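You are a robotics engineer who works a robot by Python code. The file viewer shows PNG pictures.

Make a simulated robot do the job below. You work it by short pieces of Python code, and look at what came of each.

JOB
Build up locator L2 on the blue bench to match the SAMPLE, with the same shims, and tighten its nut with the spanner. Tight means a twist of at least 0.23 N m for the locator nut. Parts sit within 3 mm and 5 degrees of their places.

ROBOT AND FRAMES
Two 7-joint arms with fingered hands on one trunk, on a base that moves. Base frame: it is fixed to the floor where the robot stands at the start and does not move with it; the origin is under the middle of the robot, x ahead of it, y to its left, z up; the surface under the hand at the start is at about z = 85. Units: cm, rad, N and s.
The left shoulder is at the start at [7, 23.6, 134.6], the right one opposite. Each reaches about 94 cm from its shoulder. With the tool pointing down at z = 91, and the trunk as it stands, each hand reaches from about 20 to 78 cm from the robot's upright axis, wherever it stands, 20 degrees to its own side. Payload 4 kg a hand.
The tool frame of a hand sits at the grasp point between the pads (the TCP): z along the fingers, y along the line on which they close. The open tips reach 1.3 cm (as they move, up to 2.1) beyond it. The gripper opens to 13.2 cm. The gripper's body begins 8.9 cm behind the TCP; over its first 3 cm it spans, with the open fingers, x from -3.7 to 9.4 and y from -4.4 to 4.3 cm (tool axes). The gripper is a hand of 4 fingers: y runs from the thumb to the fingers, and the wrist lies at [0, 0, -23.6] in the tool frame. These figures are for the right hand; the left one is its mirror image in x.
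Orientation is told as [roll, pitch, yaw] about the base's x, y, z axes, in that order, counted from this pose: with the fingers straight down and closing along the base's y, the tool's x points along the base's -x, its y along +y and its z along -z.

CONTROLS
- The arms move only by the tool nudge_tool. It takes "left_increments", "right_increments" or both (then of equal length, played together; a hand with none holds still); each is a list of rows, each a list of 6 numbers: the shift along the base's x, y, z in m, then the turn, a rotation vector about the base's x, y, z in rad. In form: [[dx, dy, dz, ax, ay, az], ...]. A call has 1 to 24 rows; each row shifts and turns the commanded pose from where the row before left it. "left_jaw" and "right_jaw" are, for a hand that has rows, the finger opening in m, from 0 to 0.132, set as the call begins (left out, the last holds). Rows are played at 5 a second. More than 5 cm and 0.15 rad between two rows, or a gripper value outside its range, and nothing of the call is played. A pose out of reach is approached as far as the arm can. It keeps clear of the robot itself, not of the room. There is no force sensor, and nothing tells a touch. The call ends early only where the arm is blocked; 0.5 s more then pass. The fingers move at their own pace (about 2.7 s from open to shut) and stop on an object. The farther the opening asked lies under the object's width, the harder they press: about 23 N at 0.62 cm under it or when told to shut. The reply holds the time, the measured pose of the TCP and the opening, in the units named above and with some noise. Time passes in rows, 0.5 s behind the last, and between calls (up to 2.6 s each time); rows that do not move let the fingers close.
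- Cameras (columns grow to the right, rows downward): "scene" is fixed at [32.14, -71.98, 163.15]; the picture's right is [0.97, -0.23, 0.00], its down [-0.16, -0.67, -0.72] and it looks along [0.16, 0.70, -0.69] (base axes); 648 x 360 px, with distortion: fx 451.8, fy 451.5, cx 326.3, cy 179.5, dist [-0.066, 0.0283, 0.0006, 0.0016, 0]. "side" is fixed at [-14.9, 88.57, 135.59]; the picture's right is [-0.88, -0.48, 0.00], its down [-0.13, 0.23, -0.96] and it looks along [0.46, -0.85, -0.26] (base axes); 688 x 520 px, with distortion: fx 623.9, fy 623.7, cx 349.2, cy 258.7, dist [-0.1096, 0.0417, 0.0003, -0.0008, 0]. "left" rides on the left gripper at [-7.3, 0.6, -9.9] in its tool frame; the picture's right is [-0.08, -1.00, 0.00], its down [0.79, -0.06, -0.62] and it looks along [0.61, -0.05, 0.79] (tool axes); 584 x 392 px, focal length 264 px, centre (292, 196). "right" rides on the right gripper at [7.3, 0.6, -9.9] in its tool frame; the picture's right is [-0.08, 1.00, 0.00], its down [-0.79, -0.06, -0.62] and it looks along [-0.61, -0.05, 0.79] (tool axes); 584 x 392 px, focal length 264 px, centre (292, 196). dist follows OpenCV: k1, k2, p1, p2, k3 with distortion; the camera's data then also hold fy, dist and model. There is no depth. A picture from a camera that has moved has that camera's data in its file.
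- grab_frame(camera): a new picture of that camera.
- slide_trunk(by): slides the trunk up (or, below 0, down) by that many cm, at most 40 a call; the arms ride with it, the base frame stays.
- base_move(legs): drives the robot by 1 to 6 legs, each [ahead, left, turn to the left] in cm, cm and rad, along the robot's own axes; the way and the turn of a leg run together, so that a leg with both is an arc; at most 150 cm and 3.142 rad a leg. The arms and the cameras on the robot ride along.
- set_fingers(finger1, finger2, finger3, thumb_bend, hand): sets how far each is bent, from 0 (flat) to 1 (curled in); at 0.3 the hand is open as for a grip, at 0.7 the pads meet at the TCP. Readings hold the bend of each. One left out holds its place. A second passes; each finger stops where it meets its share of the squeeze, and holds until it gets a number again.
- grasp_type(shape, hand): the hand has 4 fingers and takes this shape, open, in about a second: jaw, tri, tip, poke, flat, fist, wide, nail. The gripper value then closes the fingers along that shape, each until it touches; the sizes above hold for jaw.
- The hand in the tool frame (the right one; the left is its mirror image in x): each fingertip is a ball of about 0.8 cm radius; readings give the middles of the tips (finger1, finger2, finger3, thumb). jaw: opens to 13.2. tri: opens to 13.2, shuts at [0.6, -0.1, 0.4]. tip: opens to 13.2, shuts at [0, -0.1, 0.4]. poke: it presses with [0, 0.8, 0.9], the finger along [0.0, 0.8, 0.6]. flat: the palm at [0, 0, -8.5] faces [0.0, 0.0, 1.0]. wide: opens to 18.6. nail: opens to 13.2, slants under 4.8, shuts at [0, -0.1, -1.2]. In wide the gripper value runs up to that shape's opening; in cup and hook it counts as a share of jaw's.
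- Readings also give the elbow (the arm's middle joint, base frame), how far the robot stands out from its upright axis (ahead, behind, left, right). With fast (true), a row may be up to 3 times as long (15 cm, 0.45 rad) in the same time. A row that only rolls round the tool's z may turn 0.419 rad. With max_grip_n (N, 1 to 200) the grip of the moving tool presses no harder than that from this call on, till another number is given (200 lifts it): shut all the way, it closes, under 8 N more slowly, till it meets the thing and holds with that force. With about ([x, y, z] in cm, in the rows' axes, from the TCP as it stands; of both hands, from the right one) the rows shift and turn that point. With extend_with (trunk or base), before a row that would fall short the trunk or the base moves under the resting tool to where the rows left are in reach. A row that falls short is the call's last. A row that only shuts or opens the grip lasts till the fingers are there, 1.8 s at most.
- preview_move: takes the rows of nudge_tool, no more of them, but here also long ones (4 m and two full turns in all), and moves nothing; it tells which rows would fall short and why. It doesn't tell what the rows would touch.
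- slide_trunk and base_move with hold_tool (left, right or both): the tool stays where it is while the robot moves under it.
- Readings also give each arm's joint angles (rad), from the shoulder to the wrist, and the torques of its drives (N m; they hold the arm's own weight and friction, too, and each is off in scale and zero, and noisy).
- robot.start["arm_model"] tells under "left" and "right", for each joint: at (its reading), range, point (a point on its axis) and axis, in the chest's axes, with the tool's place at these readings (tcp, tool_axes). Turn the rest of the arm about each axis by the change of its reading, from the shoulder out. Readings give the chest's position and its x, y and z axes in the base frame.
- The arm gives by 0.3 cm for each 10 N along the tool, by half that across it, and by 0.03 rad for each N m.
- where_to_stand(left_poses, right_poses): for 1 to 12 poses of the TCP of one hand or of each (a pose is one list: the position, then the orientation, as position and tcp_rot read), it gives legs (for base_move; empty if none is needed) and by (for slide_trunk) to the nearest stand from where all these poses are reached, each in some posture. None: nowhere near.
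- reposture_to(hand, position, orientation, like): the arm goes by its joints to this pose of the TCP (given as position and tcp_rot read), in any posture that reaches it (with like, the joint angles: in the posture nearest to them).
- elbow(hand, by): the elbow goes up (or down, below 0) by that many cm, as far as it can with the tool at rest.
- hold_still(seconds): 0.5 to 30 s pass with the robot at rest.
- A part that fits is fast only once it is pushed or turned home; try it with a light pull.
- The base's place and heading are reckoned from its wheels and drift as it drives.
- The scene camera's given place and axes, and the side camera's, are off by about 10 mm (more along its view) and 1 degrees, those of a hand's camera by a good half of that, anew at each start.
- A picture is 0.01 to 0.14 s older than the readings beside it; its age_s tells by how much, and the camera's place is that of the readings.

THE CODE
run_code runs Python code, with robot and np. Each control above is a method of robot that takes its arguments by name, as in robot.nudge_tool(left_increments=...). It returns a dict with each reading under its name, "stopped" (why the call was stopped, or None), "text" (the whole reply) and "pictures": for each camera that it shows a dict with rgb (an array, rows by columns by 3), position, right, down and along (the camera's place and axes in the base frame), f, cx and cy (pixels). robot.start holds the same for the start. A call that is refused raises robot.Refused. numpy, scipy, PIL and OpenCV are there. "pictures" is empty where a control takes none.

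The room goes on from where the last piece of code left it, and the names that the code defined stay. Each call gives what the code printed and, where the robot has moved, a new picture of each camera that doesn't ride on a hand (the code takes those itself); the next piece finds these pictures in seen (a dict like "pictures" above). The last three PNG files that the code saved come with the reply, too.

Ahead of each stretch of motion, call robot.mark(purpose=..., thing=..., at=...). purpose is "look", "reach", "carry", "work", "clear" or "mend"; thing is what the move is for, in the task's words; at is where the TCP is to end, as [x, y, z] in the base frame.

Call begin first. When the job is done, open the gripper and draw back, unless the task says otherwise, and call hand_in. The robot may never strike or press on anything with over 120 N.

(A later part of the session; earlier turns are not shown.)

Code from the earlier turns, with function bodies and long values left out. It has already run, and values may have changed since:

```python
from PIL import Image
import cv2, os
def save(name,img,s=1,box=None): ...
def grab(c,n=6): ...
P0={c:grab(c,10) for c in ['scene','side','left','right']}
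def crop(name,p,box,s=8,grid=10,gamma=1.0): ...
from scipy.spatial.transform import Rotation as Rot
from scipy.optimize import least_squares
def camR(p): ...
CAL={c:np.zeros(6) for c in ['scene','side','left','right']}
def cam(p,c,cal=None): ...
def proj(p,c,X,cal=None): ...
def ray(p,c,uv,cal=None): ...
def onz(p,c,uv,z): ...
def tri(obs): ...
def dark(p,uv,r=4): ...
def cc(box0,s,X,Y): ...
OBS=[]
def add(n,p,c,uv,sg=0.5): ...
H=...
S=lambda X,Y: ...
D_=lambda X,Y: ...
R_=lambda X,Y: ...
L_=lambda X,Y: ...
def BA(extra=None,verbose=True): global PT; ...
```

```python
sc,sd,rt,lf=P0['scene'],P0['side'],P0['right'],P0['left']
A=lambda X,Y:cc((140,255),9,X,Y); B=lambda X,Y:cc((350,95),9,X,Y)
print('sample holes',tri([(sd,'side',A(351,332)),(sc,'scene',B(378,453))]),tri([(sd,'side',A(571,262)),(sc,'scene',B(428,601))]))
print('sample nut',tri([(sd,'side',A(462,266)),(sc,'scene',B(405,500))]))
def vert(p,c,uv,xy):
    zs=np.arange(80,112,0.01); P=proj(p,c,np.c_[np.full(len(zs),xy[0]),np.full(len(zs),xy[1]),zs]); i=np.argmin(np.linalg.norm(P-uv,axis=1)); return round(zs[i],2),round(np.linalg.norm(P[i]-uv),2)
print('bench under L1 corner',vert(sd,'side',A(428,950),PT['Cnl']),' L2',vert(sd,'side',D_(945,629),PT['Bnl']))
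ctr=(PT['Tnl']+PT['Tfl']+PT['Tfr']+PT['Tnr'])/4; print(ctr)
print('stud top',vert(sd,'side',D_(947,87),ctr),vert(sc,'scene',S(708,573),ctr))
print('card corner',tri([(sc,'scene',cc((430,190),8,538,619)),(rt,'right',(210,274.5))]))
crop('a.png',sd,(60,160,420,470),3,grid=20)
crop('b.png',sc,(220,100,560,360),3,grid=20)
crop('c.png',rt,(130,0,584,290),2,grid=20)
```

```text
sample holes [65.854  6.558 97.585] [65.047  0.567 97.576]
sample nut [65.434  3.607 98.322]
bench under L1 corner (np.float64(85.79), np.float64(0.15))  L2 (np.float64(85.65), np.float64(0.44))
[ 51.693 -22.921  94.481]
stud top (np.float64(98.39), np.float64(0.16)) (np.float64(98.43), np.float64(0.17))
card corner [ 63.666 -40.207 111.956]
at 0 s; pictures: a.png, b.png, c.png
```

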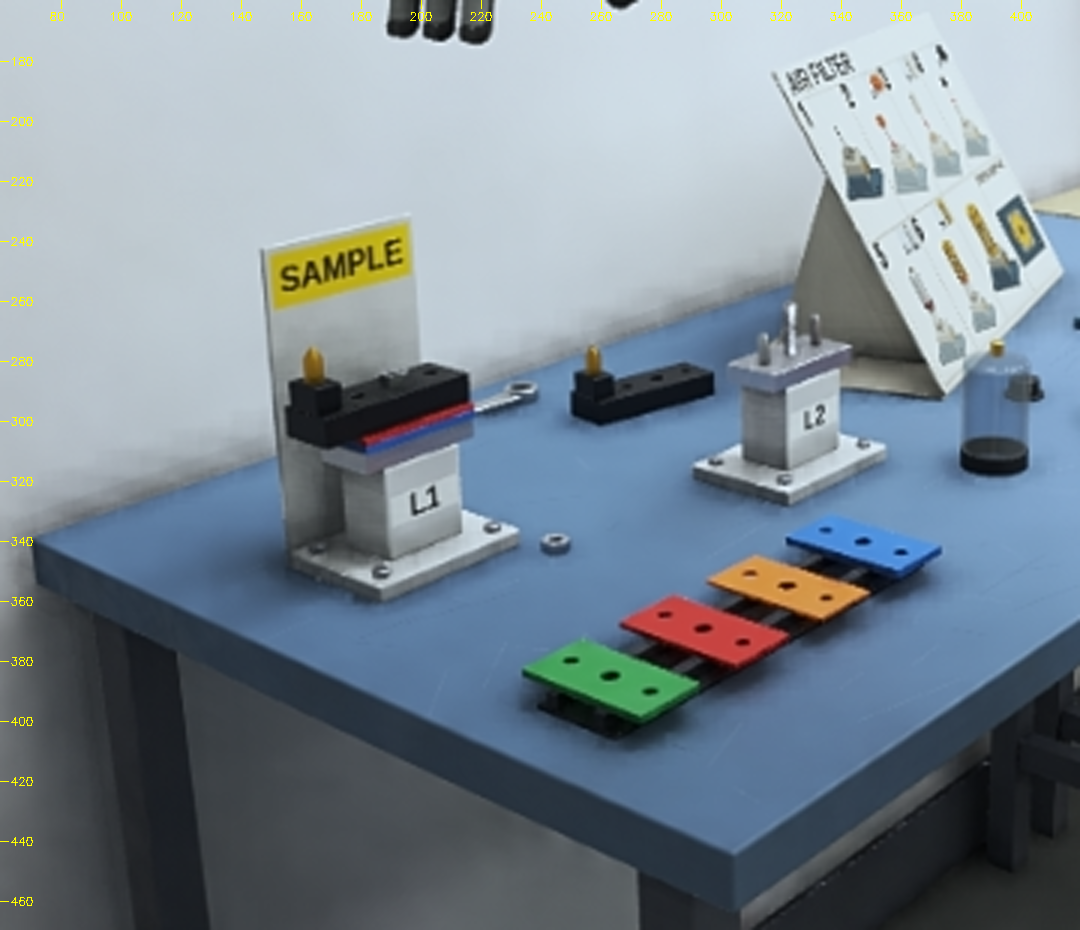

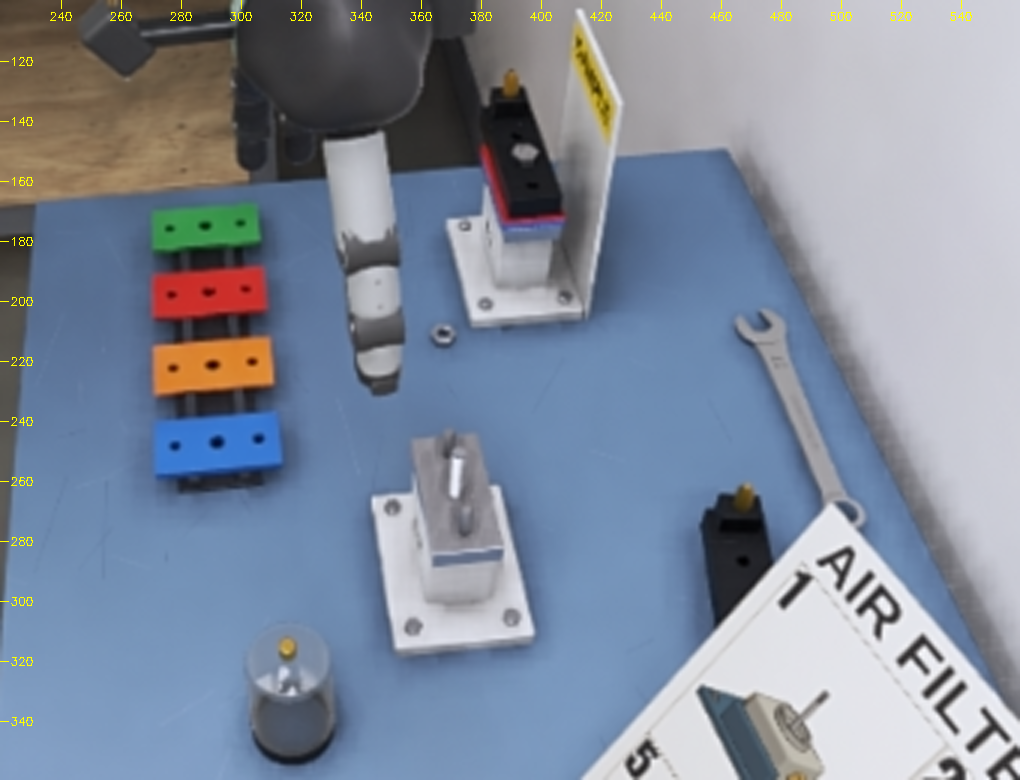

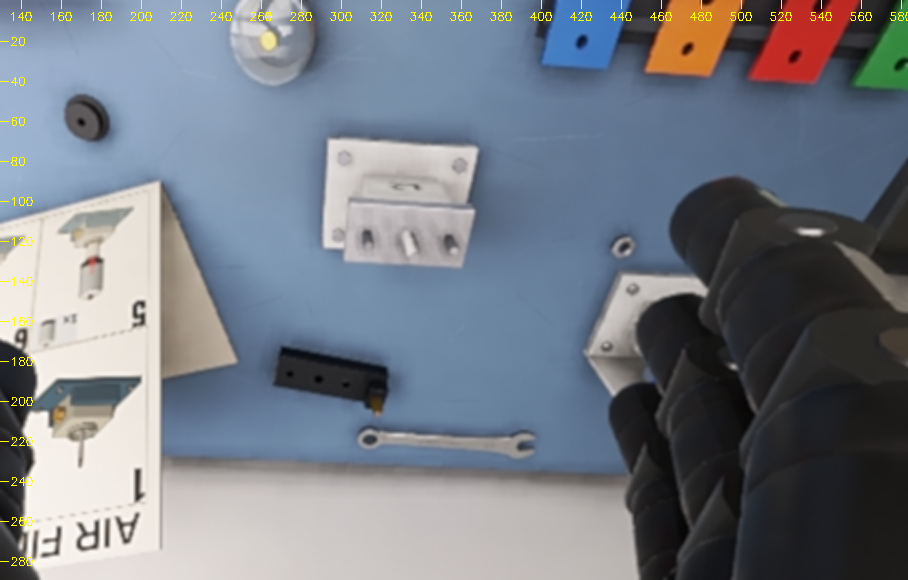

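```python
u=PT['Tnl']+PT['Tfl']-PT['Tnr']-PT['Tfr']; u[2]=0; u/=np.linalg.norm(u); w=np.array([u[1],-u[0],0]); print('L2 axis',u,np.arctan2(-u[0],u[1]))
c1=np.array([65.45,3.56,0])
from scipy.ndimage import map_coordinates
def samp(p,c,X):
    uv=proj(p,c,X.reshape(-1,3)); return np.stack([map_coordinates(p['rgb'][...,k].astype(float),[uv[:,1],uv[:,0]],order=3) for k in range(3)],1).reshape(X.shape)
zs=np.arange(98.5,92.5,-0.02); ts=np.arange(-6,6,0.02)
ims=[]
for cen in (c1,ctr*[1,1,0]):
    X=cen[None,None]-2.2*w+ts[None,::-1,None]*u+zs[:,None,None]*np.array([0,0,1.])
    im=np.clip(samp(sd,'side',X),0,255).astype(np.uint8)
    for z in np.arange(93,98.5,0.5):
        Y=int((98.5-z)/0.02); cv2.line(im,(0,Y),(15,Y),(255,255,0),1); cv2.putText(im,str(z),(18,Y+4),0,0.4,(255,255,0),1)
    ims.append(im)
Image.fromarray(np.hstack(ims)).save('a.png')
for z,row in list(zip(zs,ims[0][:,200:400].mean(1)))[::5]: print(round(z,1),row.round())
for nm,p,c,uv in [('rear edge',sc,'scene',(462,150)),('rear',sc,'scene',(530,290)),('rear',rt,'right',(300,231.5)),('rear',rt,'right',(440,237)),('front',sc,'scene',(232,167)),('front',sc,'scene',(220,320)),('cardfoot',rt,'right',(210,90.5)),('cardfoot2',rt,'right',(248,181))]: print(nm,onz(p,c,uv,85.65))
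print('bowl',tri([(sc,'scene',S(365,963)),(lf,'left',L_(736,985))]))
```

```text
L2 axis [0.135 0.991 0.   ] -0.13531880495361304
98.5 [46. 49. 51.]
98.4 [46. 50. 51.]
98.3 [49. 52. 54.]
98.2 [51. 54. 56.]
98.1 [50. 53. 56.]
98.0 [49. 53. 55.]
97.9 [50. 53. 55.]
97.8 [50. 53. 56.]
97.7 [47. 50. 53.]
97.6 [38. 41. 44.]
97.5 [26. 29. 32.]
97.4 [19. 21. 25.]
97.3 [18. 20. 24.]
97.2 [19. 21. 26.]
97.1 [20. 21. 26.]
97.0 [20. 21. 26.]
96.9 [20. 21. 26.]
96.8 [20. 21. 26.]
96.7 [20. 21. 26.]
96.6 [20. 21. 26.]
96.5 [20. 21. 26.]
96.4 [20. 21. 26.]
96.3 [20. 20. 25.]
96.2 [20. 19. 23.]
96.1 [21. 16. 20.]
96.0 [24. 12. 16.]
95.9 [32. 10. 13.]
95.8 [49. 12. 14.]
95.7 [76. 22. 23.]
95.6 [105.  35.  37.]
95.5 [127.  44.  48.]
95.4 [134.  46.  54.]
95.3 [128.  45.  61.]
95.2 [117.  48.  74.]
95.1 [104.  57.  94.]
95.0 [ 89.  65. 112.]
94.9 [ 70.  67. 123.]
94.8 [ 53.  66. 127.]
94.7 [ 45.  67. 127.]
94.6 [ 47.  70. 126.]
94.5 [ 56.  78. 126.]
94.4 [ 68.  85. 126.]
94.3 [ 77.  90. 122.]
94.2 [ 81.  91. 117.]
94.1 [ 84.  91. 114.]
94.0 [ 86.  91. 112.]
93.9 [ 87.  92. 112.]
93.8 [ 89.  93. 113.]
93.7 [ 91.  95. 115.]
93.6 [ 92.  96. 114.]
93.5 [ 89.  93. 111.]
93.4 [ 87.  92. 108.]
93.3 [ 97. 103. 118.]
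93.2 [126. 133. 146.]
93.1 [162. 169. 180.]
93.0 [181. 190. 198.]
92.9 [178. 187. 195.]
92.8 [166. 176. 182.]
92.7 [159. 169. 175.]
92.6 [159. 169. 175.]
rear edge [89.794 13.634 85.65 ]
rear [ 83.088 -31.148  85.65 ]
rear [ 84.006 -29.398  85.65 ]
rear [88.73   5.883 85.65 ]
front [27.796 22.459 85.65 ]
front [ 21.693 -22.564  85.65 ]
cardfoot [ 48.927 -42.689  85.65 ]
cardfoot2 [ 67.893 -39.58   85.65 ]
bowl [ 38.985 -31.383  95.018]
at 0 s; pictures: a.png
```

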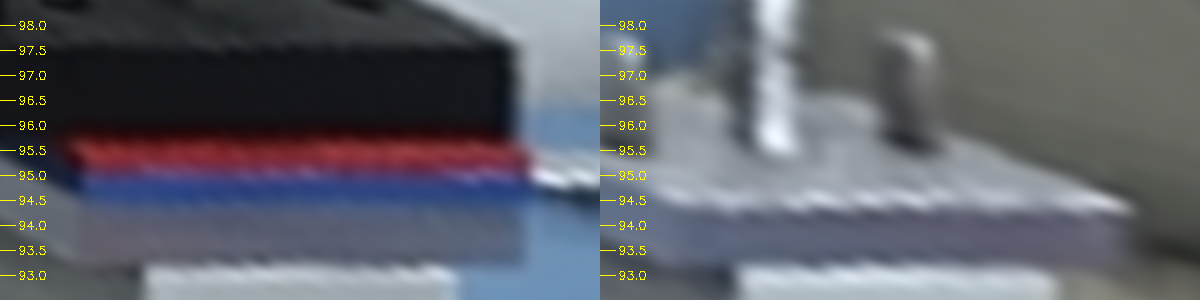

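```python
crop('a.png',sd,(0,300,480,520),3,grid=20,gamma=0.55)
crop('b.png',sc,(240,0,440,170),6,grid=20,gamma=0.6)
crop('c.png',sd,(160,0,420,190),5,grid=20,gamma=0.6)
```

```text
at 0 s; pictures: a.png, b.png, c.png
```

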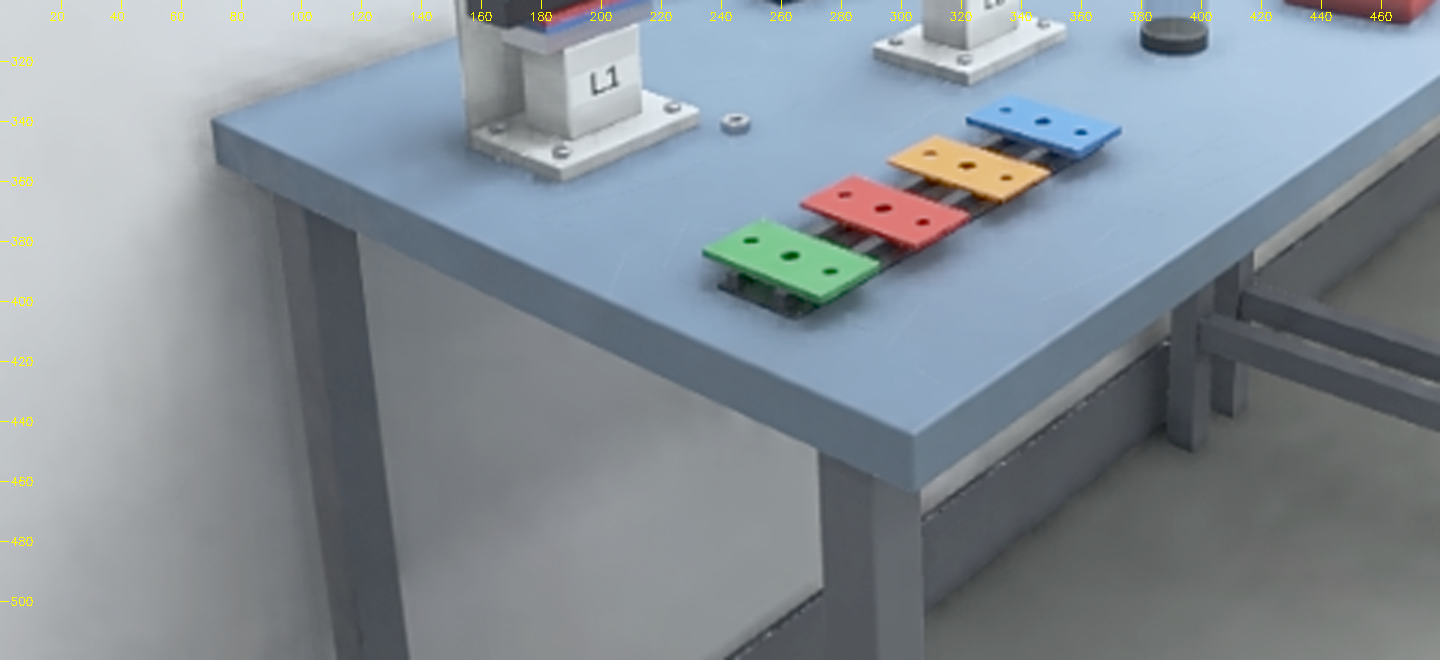

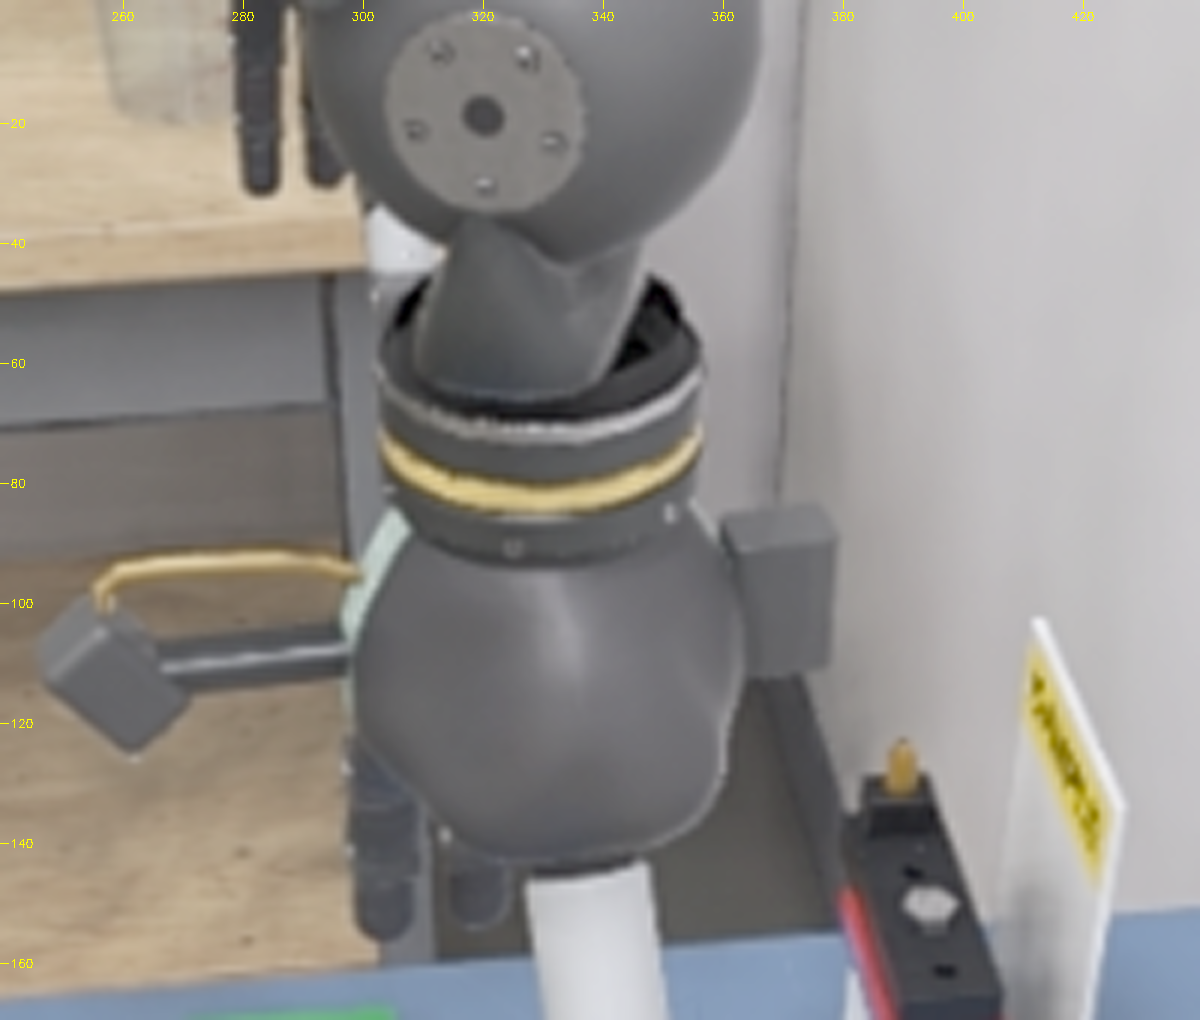

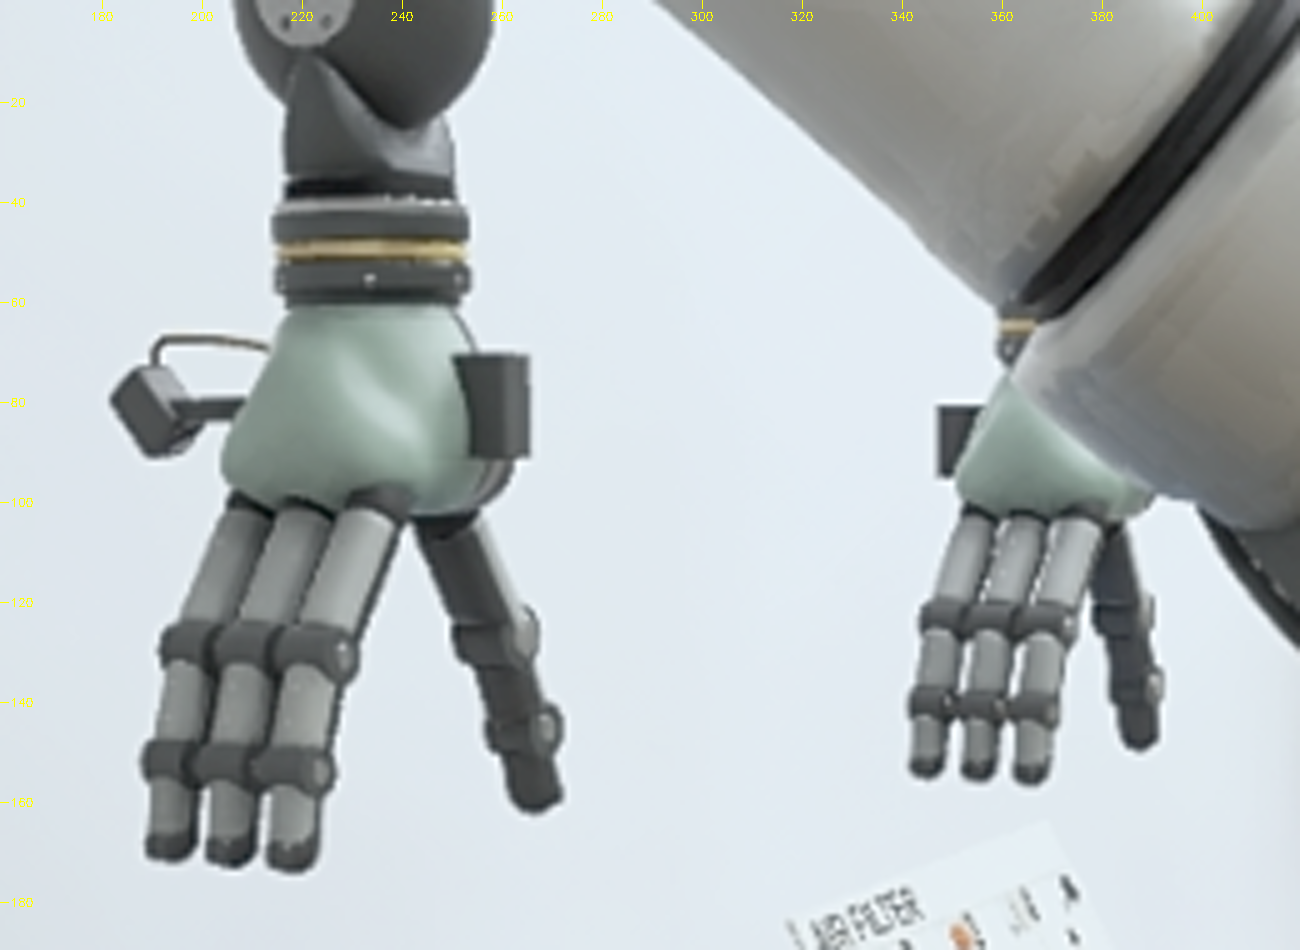

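```python
for p,c,uv in [(sd,'side',cc((0,300),3,930,610)),(sd,'side',cc((0,300),3,1160,428)),(sc,'scene',cc((240,0),6,765,715)),(sc,'scene',cc((240,0),6,835,890))]:
    X=onz(p,c,uv,0); print(X,X@w)
print('bench rear',np.array([89.79,13.63,0])@w,np.array([84.0,-29.4,0])@w,'spanner',PT['ring']@w,PT['jaw']@w)
R0=np.diag([-1.,1,-1])
def Rt(rpy): return Rot.from_euler('xyz',rpy).as_matrix()@R0
def rpy(R): return Rot.from_matrix(R@R0).as_euler('xyz')
AM=robot.start['arm_model']
def fk(h,q,chest=None):
    m=AM[h]; T=np.eye(4); pts=[]
    for i in range(7):
        a=np.array(m['axis'][i]); a/=np.linalg.norm(a); p=np.array(m['point'][i])
        pts.append(T[:3,:3]@p+T[:3,3])
        R=Rot.from_rotvec(a*(q[i]-m['at'][i])).as_matrix(); Ti=np.eye(4); Ti[:3,:3]=R; Ti[:3,3]=p-R@p; T=T@Ti
    cp,ca=chest if chest else (np.array(robot.start['chest position']),np.array(robot.start['chest axes']).T)
    return cp+ca@(T[:3,:3]@np.array(m['tcp'])+T[:3,3]), ca@T[:3,:3]@np.array(m['tool_axes']).T, np.array([cp+ca@p for p in pts])
def ik(h,pos,R,q0,chest=None):
    rg=np.array(AM[h]['range'])
    def f(q):
        p,Rq,_=fk(h,q,chest); return np.r_[p-pos,30*Rot.from_matrix(Rq@R.T).as_rotvec(),0.1*(q-q0)]
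    s=least_squares(f,np.clip(q0,rg[:,0]+.031,rg[:,1]-.031),bounds=(rg[:,0]+.03,rg[:,1]-.03)); return s.x,np.linalg.norm(s.fun[:6])
th=-0.1353
q=np.array(AM['right']['at'])
for nm,pos,yaw in [('blue',[38.3,-9.65,87.2],th+np.pi/2),('L2',[51.7,-22.9,95],th),('red',[40.5,5.8,87.1],th+np.pi/2),('L2',[51.7,-22.9,95],th),('block',[69.3,-31,87],-0.31-np.pi/2),('L2',[51.7,-22.9,97],th-np.pi/2),('nut',[57.6,-2.3,86],0),('sp',[80.6,-17,86.5],th+np.pi/2),('sp',[80.6,-17,86.5],th-np.pi/2)]:
    q,e=ik('right',np.array(pos),Rt([0,0,yaw]),q); print(nm,q,round(e,2),fk('right',q)[2][3])
p0=np.array(robot.start['right_position'])
def prev(seq,h='right',st=None):
    st=st or robot.start
    p=np.array(st[h+'_position']); R=Rt(st[h+'_tcp_rot']); rows=[]
    for pos,o in seq:
        R2=Rt(o); rows.append(list((np.array(pos)-p)/100)+list(Rot.from_matrix(R2@R.T).as_rotvec())); p=np.array(pos);R=R2
    return robot.preview_move(**{h+'_increments':rows})['text']
print(prev([([38.3,-9.65,87.2],[0,0,th+np.pi/2]),([51.7,-22.9,100],[0,0,th]),([40.5,5.8,87.2],[0,0,th+np.pi/2]),([51.7,-22.9,100],[0,0,th]),([69.3,-31,87],[0,0,-1.88])]))
print(robot.where_to_stand(right_poses=[[80.6,-17,86.5,0,0,th+np.pi/2],[38.3,-9.65,87.2,0,0,th+np.pi/2],[51.7,-22.9,100,0,0,th]])['text'])
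```

```text
[ 80.282 -60.613   0.   ] 87.72556228471721
[  73.753 -107.093    0.   ] 87.52613714633205
[109.13  151.095   0.   ] 87.74828368405494
[106.908 121.297   0.   ] 89.56675065946104
bench rear 87.13040167224835 87.1983458418949 spanner 81.97349190057993 82.38700158903335
blue [-1.122  2.536  0.579  2.286 -0.594 -0.132 -0.027] 11.11 [ 34.714 -41.921 144.897]
L2 [-1.122  2.536  0.656  1.882 -0.81   0.157  1.308] 2.34 [ 34.755 -41.76  145.071]
red [-1.122  2.536  0.744  2.295 -0.568 -0.076  0.053] 21.33 [ 34.786 -41.586 145.285]
L2 [-1.122  2.536  0.656  1.882 -0.81   0.157  1.308] 2.34 [ 34.755 -41.76  145.071]
block [-1.122  2.536  0.395  1.557 -0.47   0.278  2.85 ] 13.09 [ 34.571 -42.339 144.528]
L2 [-1.122  2.536  0.714  1.869 -0.883  0.183  2.878] 1.38 [ 34.777 -41.644 145.21 ]
nut [-1.122  2.536  0.674  1.998 -0.543  0.041  1.281] 20.3 [ 34.763 -41.722 145.115]
sp [-1.122  2.536  0.567  1.589 -0.469  0.209 -0.404] 24.29 [ 34.707 -41.946 144.872]
sp [-1.122  2.536  0.567  1.589 -0.469  0.209  2.737] 24.3 [ 34.707 -41.946 144.872]
right hand would fall short: row 1, 2, 3, 4, 5 (row 1: joint 1, 2 at its end (1 is at the shoulder); short by 14.1 cm and 0.506 rad; another posture of the arm reaches the last pose; with extend_with the robot looks for a place from which the rows are in reach)
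right fingertips at the last pose, as now bent (base frame): [[76.9, -31.0, 86.5], [76.2, -33.2, 86.5], [75.5, -35.4, 86.5], [62.0, -28.7, 86.6]]
legs: [[15.0, -15.0, 0.0], [0.0, 0.0, 0.262]]
by: -20.0
at 0 s; pictures: scene, side
```

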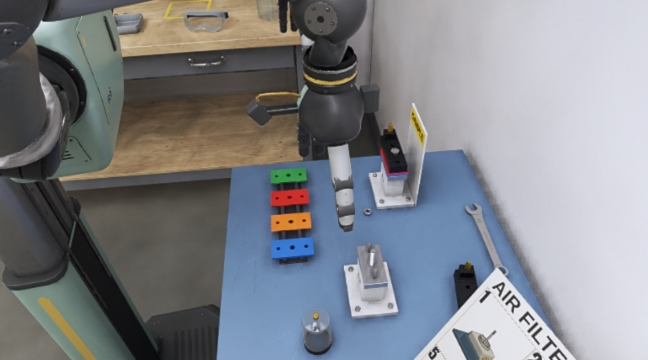

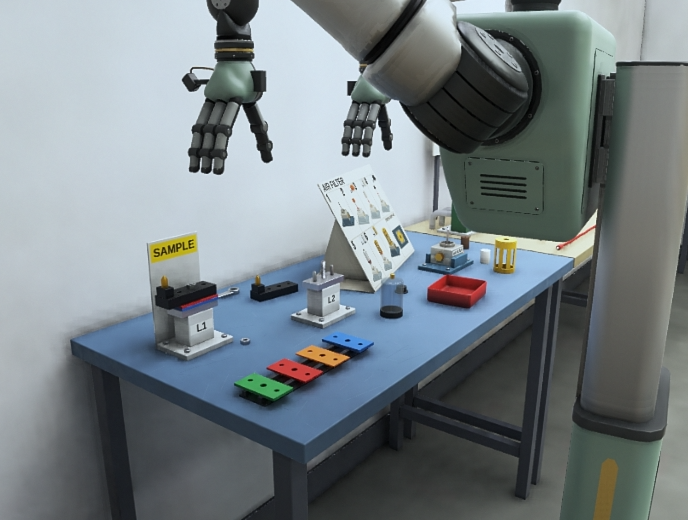

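```python
CH=(np.array(robot.start['chest position']),np.array(robot.start['chest axes']).T)
def ikm(h,pos,R,q0,chest=None,wm=0.5):
    rg=np.array(AM[h]['range']); 
    def f(q):
        p,Rq,_=fk(h,q,chest); m=np.minimum(q-rg[:,0],rg[:,1]-q)
        return np.r_[p-pos,30*Rot.from_matrix(Rq@R.T).as_rotvec(),0.02*(q-q0),wm*np.clip(0.5-m,0,1)]
    s=least_squares(f,np.clip(q0,rg[:,0]+.031,rg[:,1]-.031),bounds=(rg[:,0]+.03,rg[:,1]-.03),max_nfev=60); q=s.x
    return q,np.linalg.norm(s.fun[:6]),np.minimum(q-rg[:,0],rg[:,1]-q)[:6].min()
poses=[('blue',[38.3,-9.65,87.2]),('L2',[51.7,-22.9,96]),('red',[40.5,5.8,87.1]),('nut',[57.6,-2.3,86]),('block',[69.3,-31,87]),('sp',[80.6,-17,86.5])]
for h in ['right','left']:
  for dz,dx in [(0,0),(-10,0),(-20,0),(-20,8),(-28,0)]:
    ch=(CH[0]+[dx,0,dz],CH[1]); print(h,dz,dx)
    for nm,pos in poses:
        q,e,m=ikm(h,np.array(pos),Rt([0,0,0]),np.array(AM[h]['at']),ch); print('   ',nm,q.round(2),round(e,2),round(m,2),fk(h,q,ch)[2][3].round(0))
```

```text
right 0 0
    blue [-1.12  2.54  0.58  2.29 -0.59 -0.13  1.41] 11.11 0.03 [ 35. -42. 145.]
    L2 [-1.12  2.54  0.68  1.88 -0.85  0.17  1.17] 1.85 0.03 [ 35. -42. 145.]
    red [-1.12  2.54  0.74  2.3  -0.57 -0.08  1.49] 21.33 0.03 [ 35. -42. 145.]
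    nut [-1.12  2.54  0.67  2.   -0.54  0.04  1.28] 20.3 0.03 [ 35. -42. 145.]
    block [-1.12  2.54  0.4   1.56 -0.47  0.28  0.97] 13.09 0.03 [ 35. -42. 145.]
    sp [-1.12  2.54  0.57  1.59 -0.47  0.21  1.03] 24.29 0.03 [ 35. -42. 145.]
right -10 0
    blue [-1.12  2.54  0.88  2.32 -0.89 -0.01  1.58] 5.97 0.03 [ 35. -41. 136.]
    L2 [-0.98  2.54  0.81  1.88 -1.05  0.33  1.18] 0.01 0.03 [ 33. -41. 139.]
    red [-1.12  2.54  0.98  2.3  -0.77  0.03  1.62] 16.76 0.03 [ 35. -41. 136.]
    nut [-1.12  2.54  0.87  1.97 -0.74  0.12  1.32] 15.46 0.03 [ 35. -41. 136.]
    block [-1.12  2.54  0.58  1.44 -0.73  0.38  0.88] 8.05 0.03 [ 35. -42. 135.]
    sp [-1.12  2.54  0.72  1.51 -0.63  0.28  0.99] 19.78 0.03 [ 35. -42. 135.]
right -20 0
    blue [-1.12  2.54  1.23  2.32 -1.2   0.2   1.7 ] 2.81 0.03 [ 35. -41. 127.]
    L2 [-0.8   2.54  0.86  1.86 -1.19  0.53  1.13] 0.01 0.03 [ 30. -41. 134.]
    red [-1.12  2.54  1.25  2.29 -0.98  0.18  1.72] 13.82 0.03 [ 35. -41. 127.]
    nut [-1.12  2.54  1.1   1.92 -0.98  0.22  1.34] 12.4 0.03 [ 35. -41. 126.]
    block [-1.12  2.54  0.84  1.31 -1.08  0.44  0.71] 5.38 0.03 [ 35. -41. 126.]
    sp [-1.12  2.54  0.91  1.43 -0.85  0.32  0.91] 17.01 0.03 [ 35. -41. 126.]
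right -20 8
    blue [-1.12  2.54  1.28  2.48 -1.19  0.23  1.87] 3.44 0.03 [ 43. -41. 127.]
    L2 [-0.66  2.43  0.83  2.17 -1.15  0.5   1.31] 0.0 0.14 [ 34. -45. 135.]
    red [-1.12  2.54  1.31  2.45 -0.99  0.18  1.88] 13.6 0.03 [ 43. -41. 127.]
    nut [-1.12  2.54  1.14  2.08 -1.03  0.2   1.48] 9.94 0.03 [ 43. -41. 126.]
    block [-1.12  2.54  0.87  1.4  -1.2   0.43  0.75] 0.23 0.03 [ 43. -41. 126.]
    sp [-1.12  2.54  0.95  1.51 -0.96  0.32  0.95] 12.0 0.03 [ 43. -41. 126.]
right -28 0
    blue [-1.12  2.54  1.51  2.29 -1.42  0.4   1.71] 1.79 0.03 [ 34. -41. 119.]
    L2 [-0.75  2.54  1.02  1.75 -1.43  0.63  1.  ] 0.02 0.03 [ 29. -41. 127.]
    red [-1.12  2.54  1.47  2.26 -1.15  0.32  1.76] 12.73 0.03 [ 34. -41. 119.]
    nut [-1.12  2.54  1.29  1.87 -1.17  0.3   1.33] 11.33 0.03 [ 35. -41. 119.]
    block [-1.12  2.54  1.07  1.19 -1.36  0.4   0.56] 4.95 0.03 [ 35. -41. 118.]
    sp [-1.12  2.54  1.08  1.36 -1.04  0.33  0.83] 16.14 0.03 [ 35. -41. 118.]
left 0 0
    blue [ 1.55 -0.17 -2.07  1.6  -1.08 -0.04 -1.38] 0.0 0.23 [ 41.  15. 132.]
    L2 [ 1.44 -0.37 -1.63  0.86 -1.39 -0.09 -1.92] 4.05 0.03 [ 38.   8. 130.]
    red [ 1.58  0.26 -2.13  1.89 -1.03 -0.16 -1.56] 0.0 0.43 [ 41.  30. 133.]
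    nut [ 1.48 -0.1  -2.11  0.98 -1.07  0.21 -1.98] 0.0 0.3 [ 41.  17. 130.]
    block [ 1.   -0.37 -0.87  0.54 -0.86 -0.89 -2.97] 15.97 0.03 [ 35.   9. 119.]
    sp [ 1.43 -0.37 -2.54  0.41 -0.58  0.59 -1.82] 15.3 0.03 [ 38.   9. 128.]
left -10 0
    blue [ 1.83 -0.15 -2.02  1.77 -1.04  0.16 -1.23] 0.0 0.25 [ 40.  15. 132.]
    L2 [ 1.72 -0.37 -1.71  0.96 -1.4   0.22 -1.79] 3.76 0.03 [ 38.   8. 129.]
    red [ 1.87  0.26 -2.13  2.06 -1.02  0.05 -1.41] 0.0 0.44 [ 40.  30. 133.]
    nut [ 1.73 -0.06 -2.14  1.21 -1.08  0.35 -1.84] 0.0 0.34 [ 41.  19. 128.]
    block [ 1.53 -0.37 -1.83  0.66 -1.03  0.12 -2.04] 15.42 0.03 [ 38.   8. 122.]
    sp [ 1.61 -0.37 -2.54  0.48 -0.62  0.72 -1.77] 13.69 0.03 [ 39.   9. 123.]
left -20 0
    blue [ 2.1  -0.11 -1.94  1.85 -1.01  0.39 -1.17] 0.0 0.29 [ 37.  17. 131.]
    L2 [ 2.03 -0.37 -1.84  1.03 -1.3   0.57 -1.69] 4.0 0.03 [ 35.   8. 128.]
    red [ 2.15  0.29 -2.09  2.15 -1.    0.3  -1.35] 0.0 0.37 [ 36.  31. 132.]
    nut [ 1.97 -0.05 -2.16  1.31 -1.08  0.54 -1.77] 0.0 0.35 [ 40.  19. 126.]
    block [ 1.79 -0.37 -2.02  0.77 -0.95  0.45 -1.81] 14.96 0.03 [ 38.   8. 120.]
    sp [ 1.77 -0.37 -2.54  0.53 -0.63  0.85 -1.72] 12.96 0.03 [ 39.   9. 118.]
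left -20 8
    blue [ 2.12 -0.15 -1.84  2.05 -1.01  0.32 -0.93] 0.0 0.25 [ 44.  15. 131.]
    L2 [ 2.06 -0.37 -1.73  1.22 -1.34  0.53 -1.51] 2.13 0.03 [ 43.   8. 129.]
    red [ 2.18  0.28 -2.01  2.39 -0.98  0.23 -1.09] 0.0 0.13 [ 44.  30. 133.]
    nut [ 2.05  0.04 -2.1   1.67 -1.02  0.43 -1.52] 0.0 0.44 [ 47.  22. 129.]
    block [ 1.75 -0.37 -1.81  0.85 -1.16  0.28 -1.83] 11.84 0.03 [ 46.   8. 119.]
    sp [ 1.87 -0.37 -2.54  0.71 -0.6   0.88 -1.61] 8.75 0.03 [ 46.   9. 121.]
left -28 0
    blue [ 2.29 -0.07 -1.89  1.85 -0.99  0.59 -1.16] 0.0 0.33 [ 34.  18. 128.]
    L2 [ 2.34 -0.37 -2.08  1.12 -0.95  0.95 -1.46] 4.52 0.03 [ 30.   8. 127.]
    red [ 2.37  0.31 -2.07  2.15 -0.98  0.52 -1.34] 0.0 0.37 [ 32.  32. 130.]
    nut [ 2.14 -0.06 -2.18  1.31 -1.08  0.71 -1.77] 0.0 0.34 [ 37.  19. 124.]
    block [ 1.98 -0.37 -2.15  0.83 -0.82  0.68 -1.63] 15.02 0.03 [ 36.   9. 117.]
    sp [ 1.9  -0.37 -2.54  0.55 -0.64  0.95 -1.7 ] 12.98 0.03 [ 38.   9. 114.]
at 0 s; pictures: none, as the robot has not moved
```

```python
rng=np.random.default_rng(0); rg=np.array(AM['right']['range'])
sols=[]
for i in range(25):
    q0=rng.uniform(rg[:,0],rg[:,1]); q0[6]=0
    q,e,m=ikm('right',np.array([38.3,-9.65,87.2]),Rt([0,0,0]),q0,CH)
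    if e<0.1: sols.append(q); print(q.round(2),round(m,2),fk('right',q)[2][3].round(0))
crop('a.png',sc,(0,200,260,360),4,grid=20,gamma=0.5)
crop('b.png',lf,(200,130,420,392),4,grid=20,gamma=0.6)
```

```text
[ 1.57  0.38 -2.14  2.01 -1.05 -0.23  1.57] 0.42 [ 40. -34. 133.]
[ 1.57  0.38 -2.14  2.01 -1.05 -0.23  1.57] 0.42 [ 40. -34. 133.]
[-0.06  0.07 -0.46  2.06  0.1  -1.98 -1.19] 0.03 [  8. -25. 100.]
[ 1.57  0.38 -2.14  2.01 -1.05 -0.23  1.57] 0.42 [ 40. -34. 133.]
[-0.06  0.07 -0.46  2.06  0.1  -1.98 -1.19] 0.03 [  8. -25. 100.]
[ 1.57  0.38 -2.14  2.01 -1.04 -0.23  1.57] 0.42 [ 40. -34. 133.]
[ 1.57  0.38 -2.14  2.01 -1.05 -0.23  1.57] 0.42 [ 40. -34. 133.]
at 0 s; pictures: a.png, b.png
```

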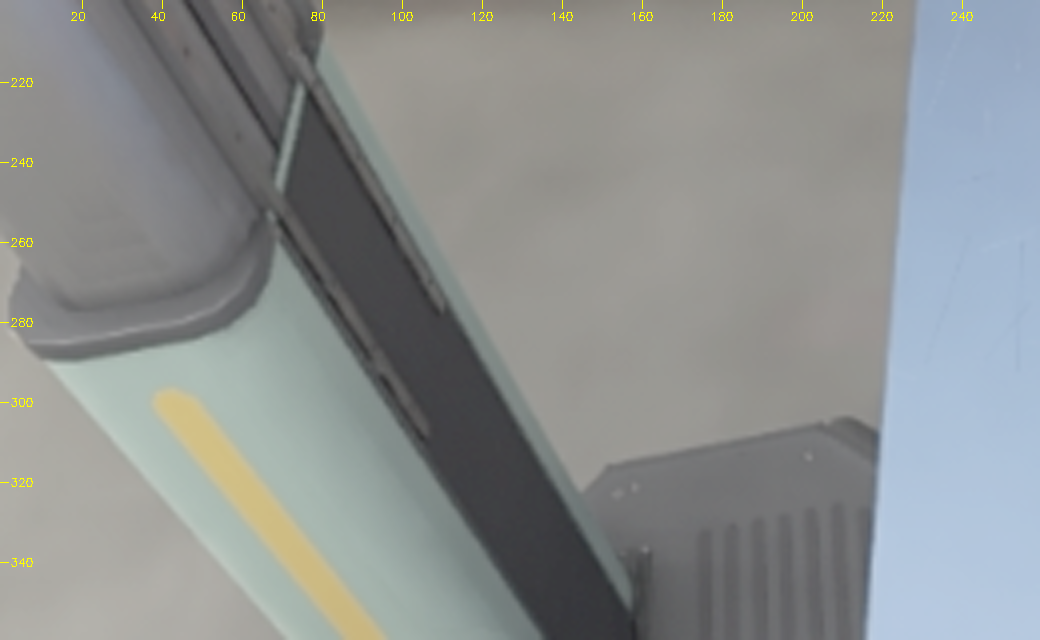

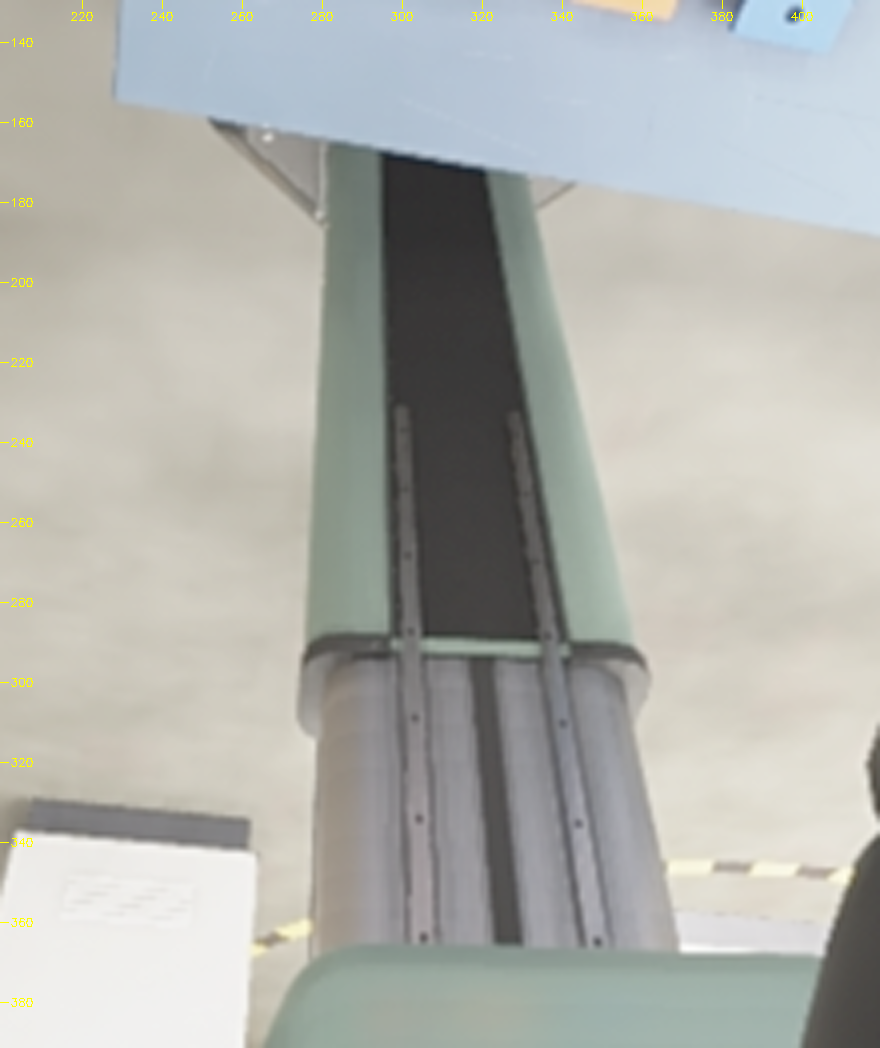

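```python
qg=sols[0]
for dz,dx,dy in [(0,0,0),(-10,0,0),(-20,0,0),(-15,10,-8),(-10,10,-10),(0,12,-10)]:
    ch=(CH[0]+[dx,dy,dz],CH[1]); print(dz,dx,dy)
    for nm,pos in poses:
        q,e,m=ikm('right',np.array(pos),Rt([0,0,0]),qg,ch); print('   ',nm,q.round(2),round(e,2),round(m,2),fk('right',q,ch)[2][3].round(0))
for z in (15,20,25,30): print(z,[onz(sc,'scene',uv,z).round(1) for uv in [(152,316),(206,305),(220,313)]])
cor=onz(sd,'side',(305,444),85.6); print('bench corner',cor)
for uv in [(273,500),(291,500),(307,500)]:
    o,d=ray(sd,'side',uv); print([ (o+d*t).round(1) for t in (85,90,95,100,105,110)])
```

```text
0 0 0
    blue [ 1.57  0.38 -2.14  2.01 -1.05 -0.23  1.57] 0.0 0.42 [ 40. -34. 133.]
    L2 [ 1.82  0.66 -2.17  1.78 -1.1   0.1   1.09] 0.0 0.37 [ 36. -43. 140.]
    red [ 1.56 -0.06 -2.09  1.64 -1.05 -0.05  1.7 ] 0.0 0.34 [ 41. -19. 133.]
    nut [ 1.51  0.03 -2.11  1.12 -1.05  0.17  1.16] 0.0 0.42 [ 42. -22. 131.]
    block [ 1.42  0.19 -2.35  0.42 -1.01  0.64  0.48] 0.02 0.21 [ 41. -28. 127.]
    sp [ 1.39 -0.06 -2.54  0.28 -0.76  0.72  0.84] 7.36 0.03 [ 40. -20. 126.]
-10 0 0
    blue [ 1.87  0.38 -2.14  2.19 -1.04 -0.02  1.72] 0.0 0.32 [ 39. -34. 133.]
    L2 [ 2.09  0.65 -2.22  1.87 -1.15  0.3   1.14] 0.0 0.32 [ 33. -43. 137.]
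    red [ 1.85 -0.05 -2.06  1.82 -1.02  0.15  1.84] 0.0 0.35 [ 41. -19. 133.]
    nut [ 1.76  0.06 -2.15  1.32 -1.06  0.31  1.29] 0.0 0.41 [ 42. -23. 129.]
    block [ 1.65  0.32 -2.23  0.71 -1.18  0.52  0.47] 0.0 0.29 [ 41. -32. 125.]
    sp [ 1.55 -0.06 -2.54  0.34 -0.9   0.81  0.78] 5.94 0.03 [ 41. -20. 121.]
-20 0 0
    blue [ 2.18  0.41 -2.1   2.28 -1.02  0.26  1.79] 0.0 0.24 [ 35. -35. 132.]
    L2 [ 2.34  0.61 -2.28  1.86 -1.19  0.53  1.13] 0.0 0.27 [ 30. -41. 134.]
    red [ 2.11 -0.01 -1.99  1.9  -1.    0.38  1.91] 0.0 0.39 [ 37. -20. 131.]
    nut [ 1.99  0.07 -2.17  1.42 -1.07  0.5   1.35] 0.0 0.39 [ 40. -23. 127.]
    block [ 1.86  0.32 -2.33  0.81 -1.26  0.65  0.48] 0.01 0.21 [ 40. -32. 122.]
    sp [ 1.72 -0.06 -2.54  0.41 -1.03  0.89  0.72] 5.67 0.03 [ 42. -20. 117.]
-15 10 -8
    blue [ 2.03  0.07 -1.98  2.37 -0.99  0.07  2.23] 0.0 0.14 [ 49. -31. 134.]
    L2 [ 2.28  0.56 -2.16  2.23 -1.07  0.37  1.58] 0.0 0.29 [ 42. -48. 138.]
    red [ 1.97 -0.28 -1.89  1.88 -1.05  0.24  2.17] 0.0 0.12 [ 47. -19. 131.]
    nut [ 1.92 -0.05 -2.08  1.62 -1.02  0.32  1.67] 0.0 0.35 [ 50. -27. 130.]
    block [ 1.91  0.52 -2.2   1.5  -1.13  0.33  0.96] 0.0 0.33 [ 47. -47. 128.]
    sp [ 1.71 -0.15 -2.48  0.56 -1.09  0.84  0.86] 0.02 0.09 [ 51. -24. 122.]
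-10 10 -10
    blue [ 1.87 -0.01 -2.03  2.26 -1.02 -0.05  2.19] 0.0 0.25 [ 51. -30. 133.]
    L2 [ 2.13  0.49 -2.15  2.2  -1.06  0.23  1.62] 0.0 0.32 [ 45. -48. 140.]
    red [ 1.82 -0.36 -1.94  1.75 -1.08  0.15  2.11] 0.01 0.04 [ 48. -19. 131.]
    nut [ 1.78 -0.11 -2.08  1.51 -1.05  0.24  1.63] 0.0 0.29 [ 51. -27. 130.]
    block [ 1.79  0.48 -2.17  1.46 -1.1   0.25  0.98] 0.0 0.37 [ 49. -47. 130.]
    sp [ 1.58 -0.22 -2.54  0.43 -1.03  0.85  0.9 ] 0.28 0.03 [ 51. -24. 122.]
0 12 -10
    blue [ 1.54 -0.04 -2.14  2.12 -1.09 -0.31  2.09] 0.0 0.36 [ 54. -30. 132.]
    L2 [ 1.84  0.49 -2.15  2.17 -1.07 -0.05  1.6 ] 0.0 0.35 [ 50. -47. 141.]
    red [ 1.46 -0.37 -2.01  1.61 -1.18 -0.12  1.98] 0.01 0.03 [ 50. -18. 130.]
    nut [ 1.51 -0.12 -2.08  1.39 -1.06  0.03  1.54] 0.0 0.28 [ 53. -27. 131.]
    block [ 1.56  0.48 -2.11  1.39 -1.03  0.08  0.93] 0.0 0.43 [ 51. -47. 133.]
    sp [ 1.4  -0.23 -2.54  0.36 -0.93  0.74  0.94] 0.4 0.03 [ 51. -24. 126.]
15 [array([-13. ,  29.6,  15. ]), array([ 7.1, 29.6, 15. ]), array([12.1, 24.9, 15. ])]
20 [array([-11.5,  26.2,  20. ]), array([ 8. , 26.2, 20. ]), array([12.8, 21.7, 20. ])]
25 [array([-9.9, 22.8, 25. ]), array([ 8.9, 22.8, 25. ]), array([13.5, 18.4, 25. ])]
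30 [array([-8.4, 19.4, 30. ]), array([ 9.7, 19.4, 30. ]), array([14.2, 15.2, 30. ])]
bench corner [27.474 22.787 85.6  ]
[array([25.1, 34.2, 84.3]), array([27.5, 31. , 81.3]), array([29.9, 27.8, 78.3]), array([32.2, 24.6, 75.3]), array([34.6, 21.4, 72.3]), array([37. , 18.2, 69.3])]
[array([23.2, 33. , 84.2]), array([25.5, 29.7, 81.2]), array([27.7, 26.4, 78.2]), array([30. , 23.1, 75.2]), array([32.3, 19.8, 72.2]), array([34.5, 16.5, 69.2])]
[array([21.5, 31.9, 84.2]), array([23.6, 28.5, 81.1]), array([25.8, 25.2, 78.1]), array([28. , 21.8, 75.1]), array([30.1, 18.5, 72.1]), array([32.3, 15.1, 69.1])]
at 0 s; pictures: none, as the robot has not moved
```

```python
q0=np.array(AM['right']['at'])
for tgt,yaw in [([38.3,-14,112],th+np.pi/2),([38.3,-12,104],th+np.pi/2),([38.3,-18,116],0.9)]:
    q1,e,m=ikm('right',np.array(tgt),Rt([0,0,yaw]),qg,CH); print(tgt,q1,e,m)
    for s in np.linspace(0,1,9):
        p,R,pts=fk('right',q0+(q1-q0)*s); print('  ',round(s,2),p.round(1),R[:,2].round(2),'wrist',pts[5].round(0),'elbow',pts[3].round(0))
```

```text
[38.3, -14, 112] [ 2.337  0.552 -2.133  2.335 -1.047  0.383  0.265] 0.0034431370548857576 0.17861665159032603
   0.0 [ 43.2 -28.4 122.4] [ 0. -0. -1.] wrist [ 43. -28. 146.] elbow [ 20. -46. 158.]
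   0.12 [ 41.8 -35.8 122.9] [ 0.11  0.14 -0.98] wrist [ 39. -39. 146.] elbow [ 11. -52. 154.]
   0.25 [ 40.7 -36.8 120.3] [ 0.19  0.33 -0.92] wrist [ 36. -45. 142.] elbow [  7. -56. 147.]
   0.38 [ 41.2 -31.8 117.5] [ 0.2   0.53 -0.82] wrist [ 37. -44. 137.] elbow [  8. -58. 139.]
   0.5 [ 41.8 -22.9 116.4] [ 0.11  0.67 -0.73] wrist [ 39. -39. 134.] elbow [ 13. -58. 133.]
   0.62 [ 40.6 -13.7 116.4] [-0.03  0.7  -0.71] wrist [ 41. -30. 133.] elbow [ 21. -55. 132.]
   0.75 [ 37.9  -7.7 115.5] [-0.14  0.58 -0.8 ] wrist [ 41. -22. 134.] elbow [ 28. -51. 137.]
   0.88 [ 36.3  -7.6 113.1] [-0.13  0.34 -0.93] wrist [ 39. -16. 135.] elbow [ 32. -46. 145.]
   1.0 [ 38.3 -14.  112. ] [-0. -0. -1.] wrist [ 38. -14. 136.] elbow [ 30. -39. 155.]
[38.3, -12, 104] [ 2.086  0.471 -2.134  2.289 -1.045  0.15   0.292] 0.0030206109401785513 0.22422600447977326
   0.0 [ 43.2 -28.4 122.4] [ 0. -0. -1.] wrist [ 43. -28. 146.] elbow [ 20. -46. 158.]
   0.12 [ 42.1 -36.2 121.8] [ 0.11  0.13 -0.99] wrist [ 40. -39. 145.] elbow [ 12. -52. 153.]
   0.25 [ 41.1 -37.6 117.9] [ 0.17  0.31 -0.93] wrist [ 37. -45. 140.] elbow [  8. -56. 146.]
   0.38 [ 41.5 -32.5 113.6] [ 0.18  0.5  -0.85] wrist [ 37. -44. 134.] elbow [  9. -58. 138.]
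   0.5 [ 42.2 -23.2 111.2] [ 0.11  0.64 -0.76] wrist [ 40. -38. 129.] elbow [ 14. -58. 131.]
   0.62 [ 41.  -13.1 110.3] [-0.02  0.67 -0.74] wrist [ 42. -29. 128.] elbow [ 22. -55. 129.]
   0.75 [ 38.1  -6.3 108.9] [-0.14  0.57 -0.81] wrist [ 41. -20. 128.] elbow [ 30. -50. 132.]
   0.88 [ 36.2  -5.7 106. ] [-0.14  0.33 -0.93] wrist [ 39. -14. 128.] elbow [ 35. -44. 140.]
   1.0 [ 38.3 -12.  104. ] [-0. -0. -1.] wrist [ 38. -12. 128.] elbow [ 36. -37. 149.]
[38.3, -18, 116] [ 2.479  0.674 -2.173  2.351 -1.107  0.498  0.682] 0.003612698919547032 0.1625782604463888
   0.0 [ 43.2 -28.4 122.4] [ 0. -0. -1.] wrist [ 43. -28. 146.] elbow [ 20. -46. 158.]
   0.12 [ 41.5 -35.9 123.5] [ 0.11  0.13 -0.99] wrist [ 39. -39. 147.] elbow [ 11. -52. 154.]
   0.25 [ 40.  -37.3 121.4] [ 0.19  0.32 -0.93] wrist [ 36. -45. 143.] elbow [  6. -56. 147.]
   0.38 [ 40.3 -32.8 118.9] [ 0.2   0.52 -0.83] wrist [ 36. -45. 139.] elbow [  6. -58. 140.]
   0.5 [ 40.9 -24.8 118. ] [ 0.12  0.66 -0.75] wrist [ 38. -40. 136.] elbow [ 11. -58. 135.]
   0.62 [ 40.  -16.6 118.1] [-0.01  0.68 -0.73] wrist [ 40. -33. 135.] elbow [ 19. -56. 134.]
   0.75 [ 37.9 -11.5 117.6] [-0.12  0.56 -0.82] wrist [ 41. -25. 137.] elbow [ 25. -53. 138.]
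   0.88 [ 36.8 -11.8 116. ] [-0.11  0.32 -0.94] wrist [ 40. -19. 138.] elbow [ 28. -49. 146.]
   1.0 [ 38.3 -18.  116. ] [-0. -0. -1.] wrist [ 38. -18. 140.] elbow [ 26. -43. 156.]
at 0 s; pictures: none, as the robot has not moved
```

```python
tgt=[38.3,-9.65,101.]
q1,e,m=ikm('right',np.array(tgt),Rt([0,0,th+np.pi/2]),qg,CH)
robot.mark(purpose='reach',thing='blue shim',at=[38.3,-9.65,87.5])
ST=robot.reposture_to(hand='right',position=tgt,orientation=[0,0,th+np.pi/2],like=q1.tolist())
print(ST['text'])
P1=grab('right',6); crop('a.png',P1,(0,0,584,392),2,grid=20)
```

```text
Traceback (most recent call last):
  File "code14", line 5, in <module>
    ST=robot.reposture_to(hand='right',position=tgt,orientation=[0,0,th+np.pi/2],like=q1.tolist())
Refused: it found no way there; nothing moved
at 0 s; pictures: scene, side
```

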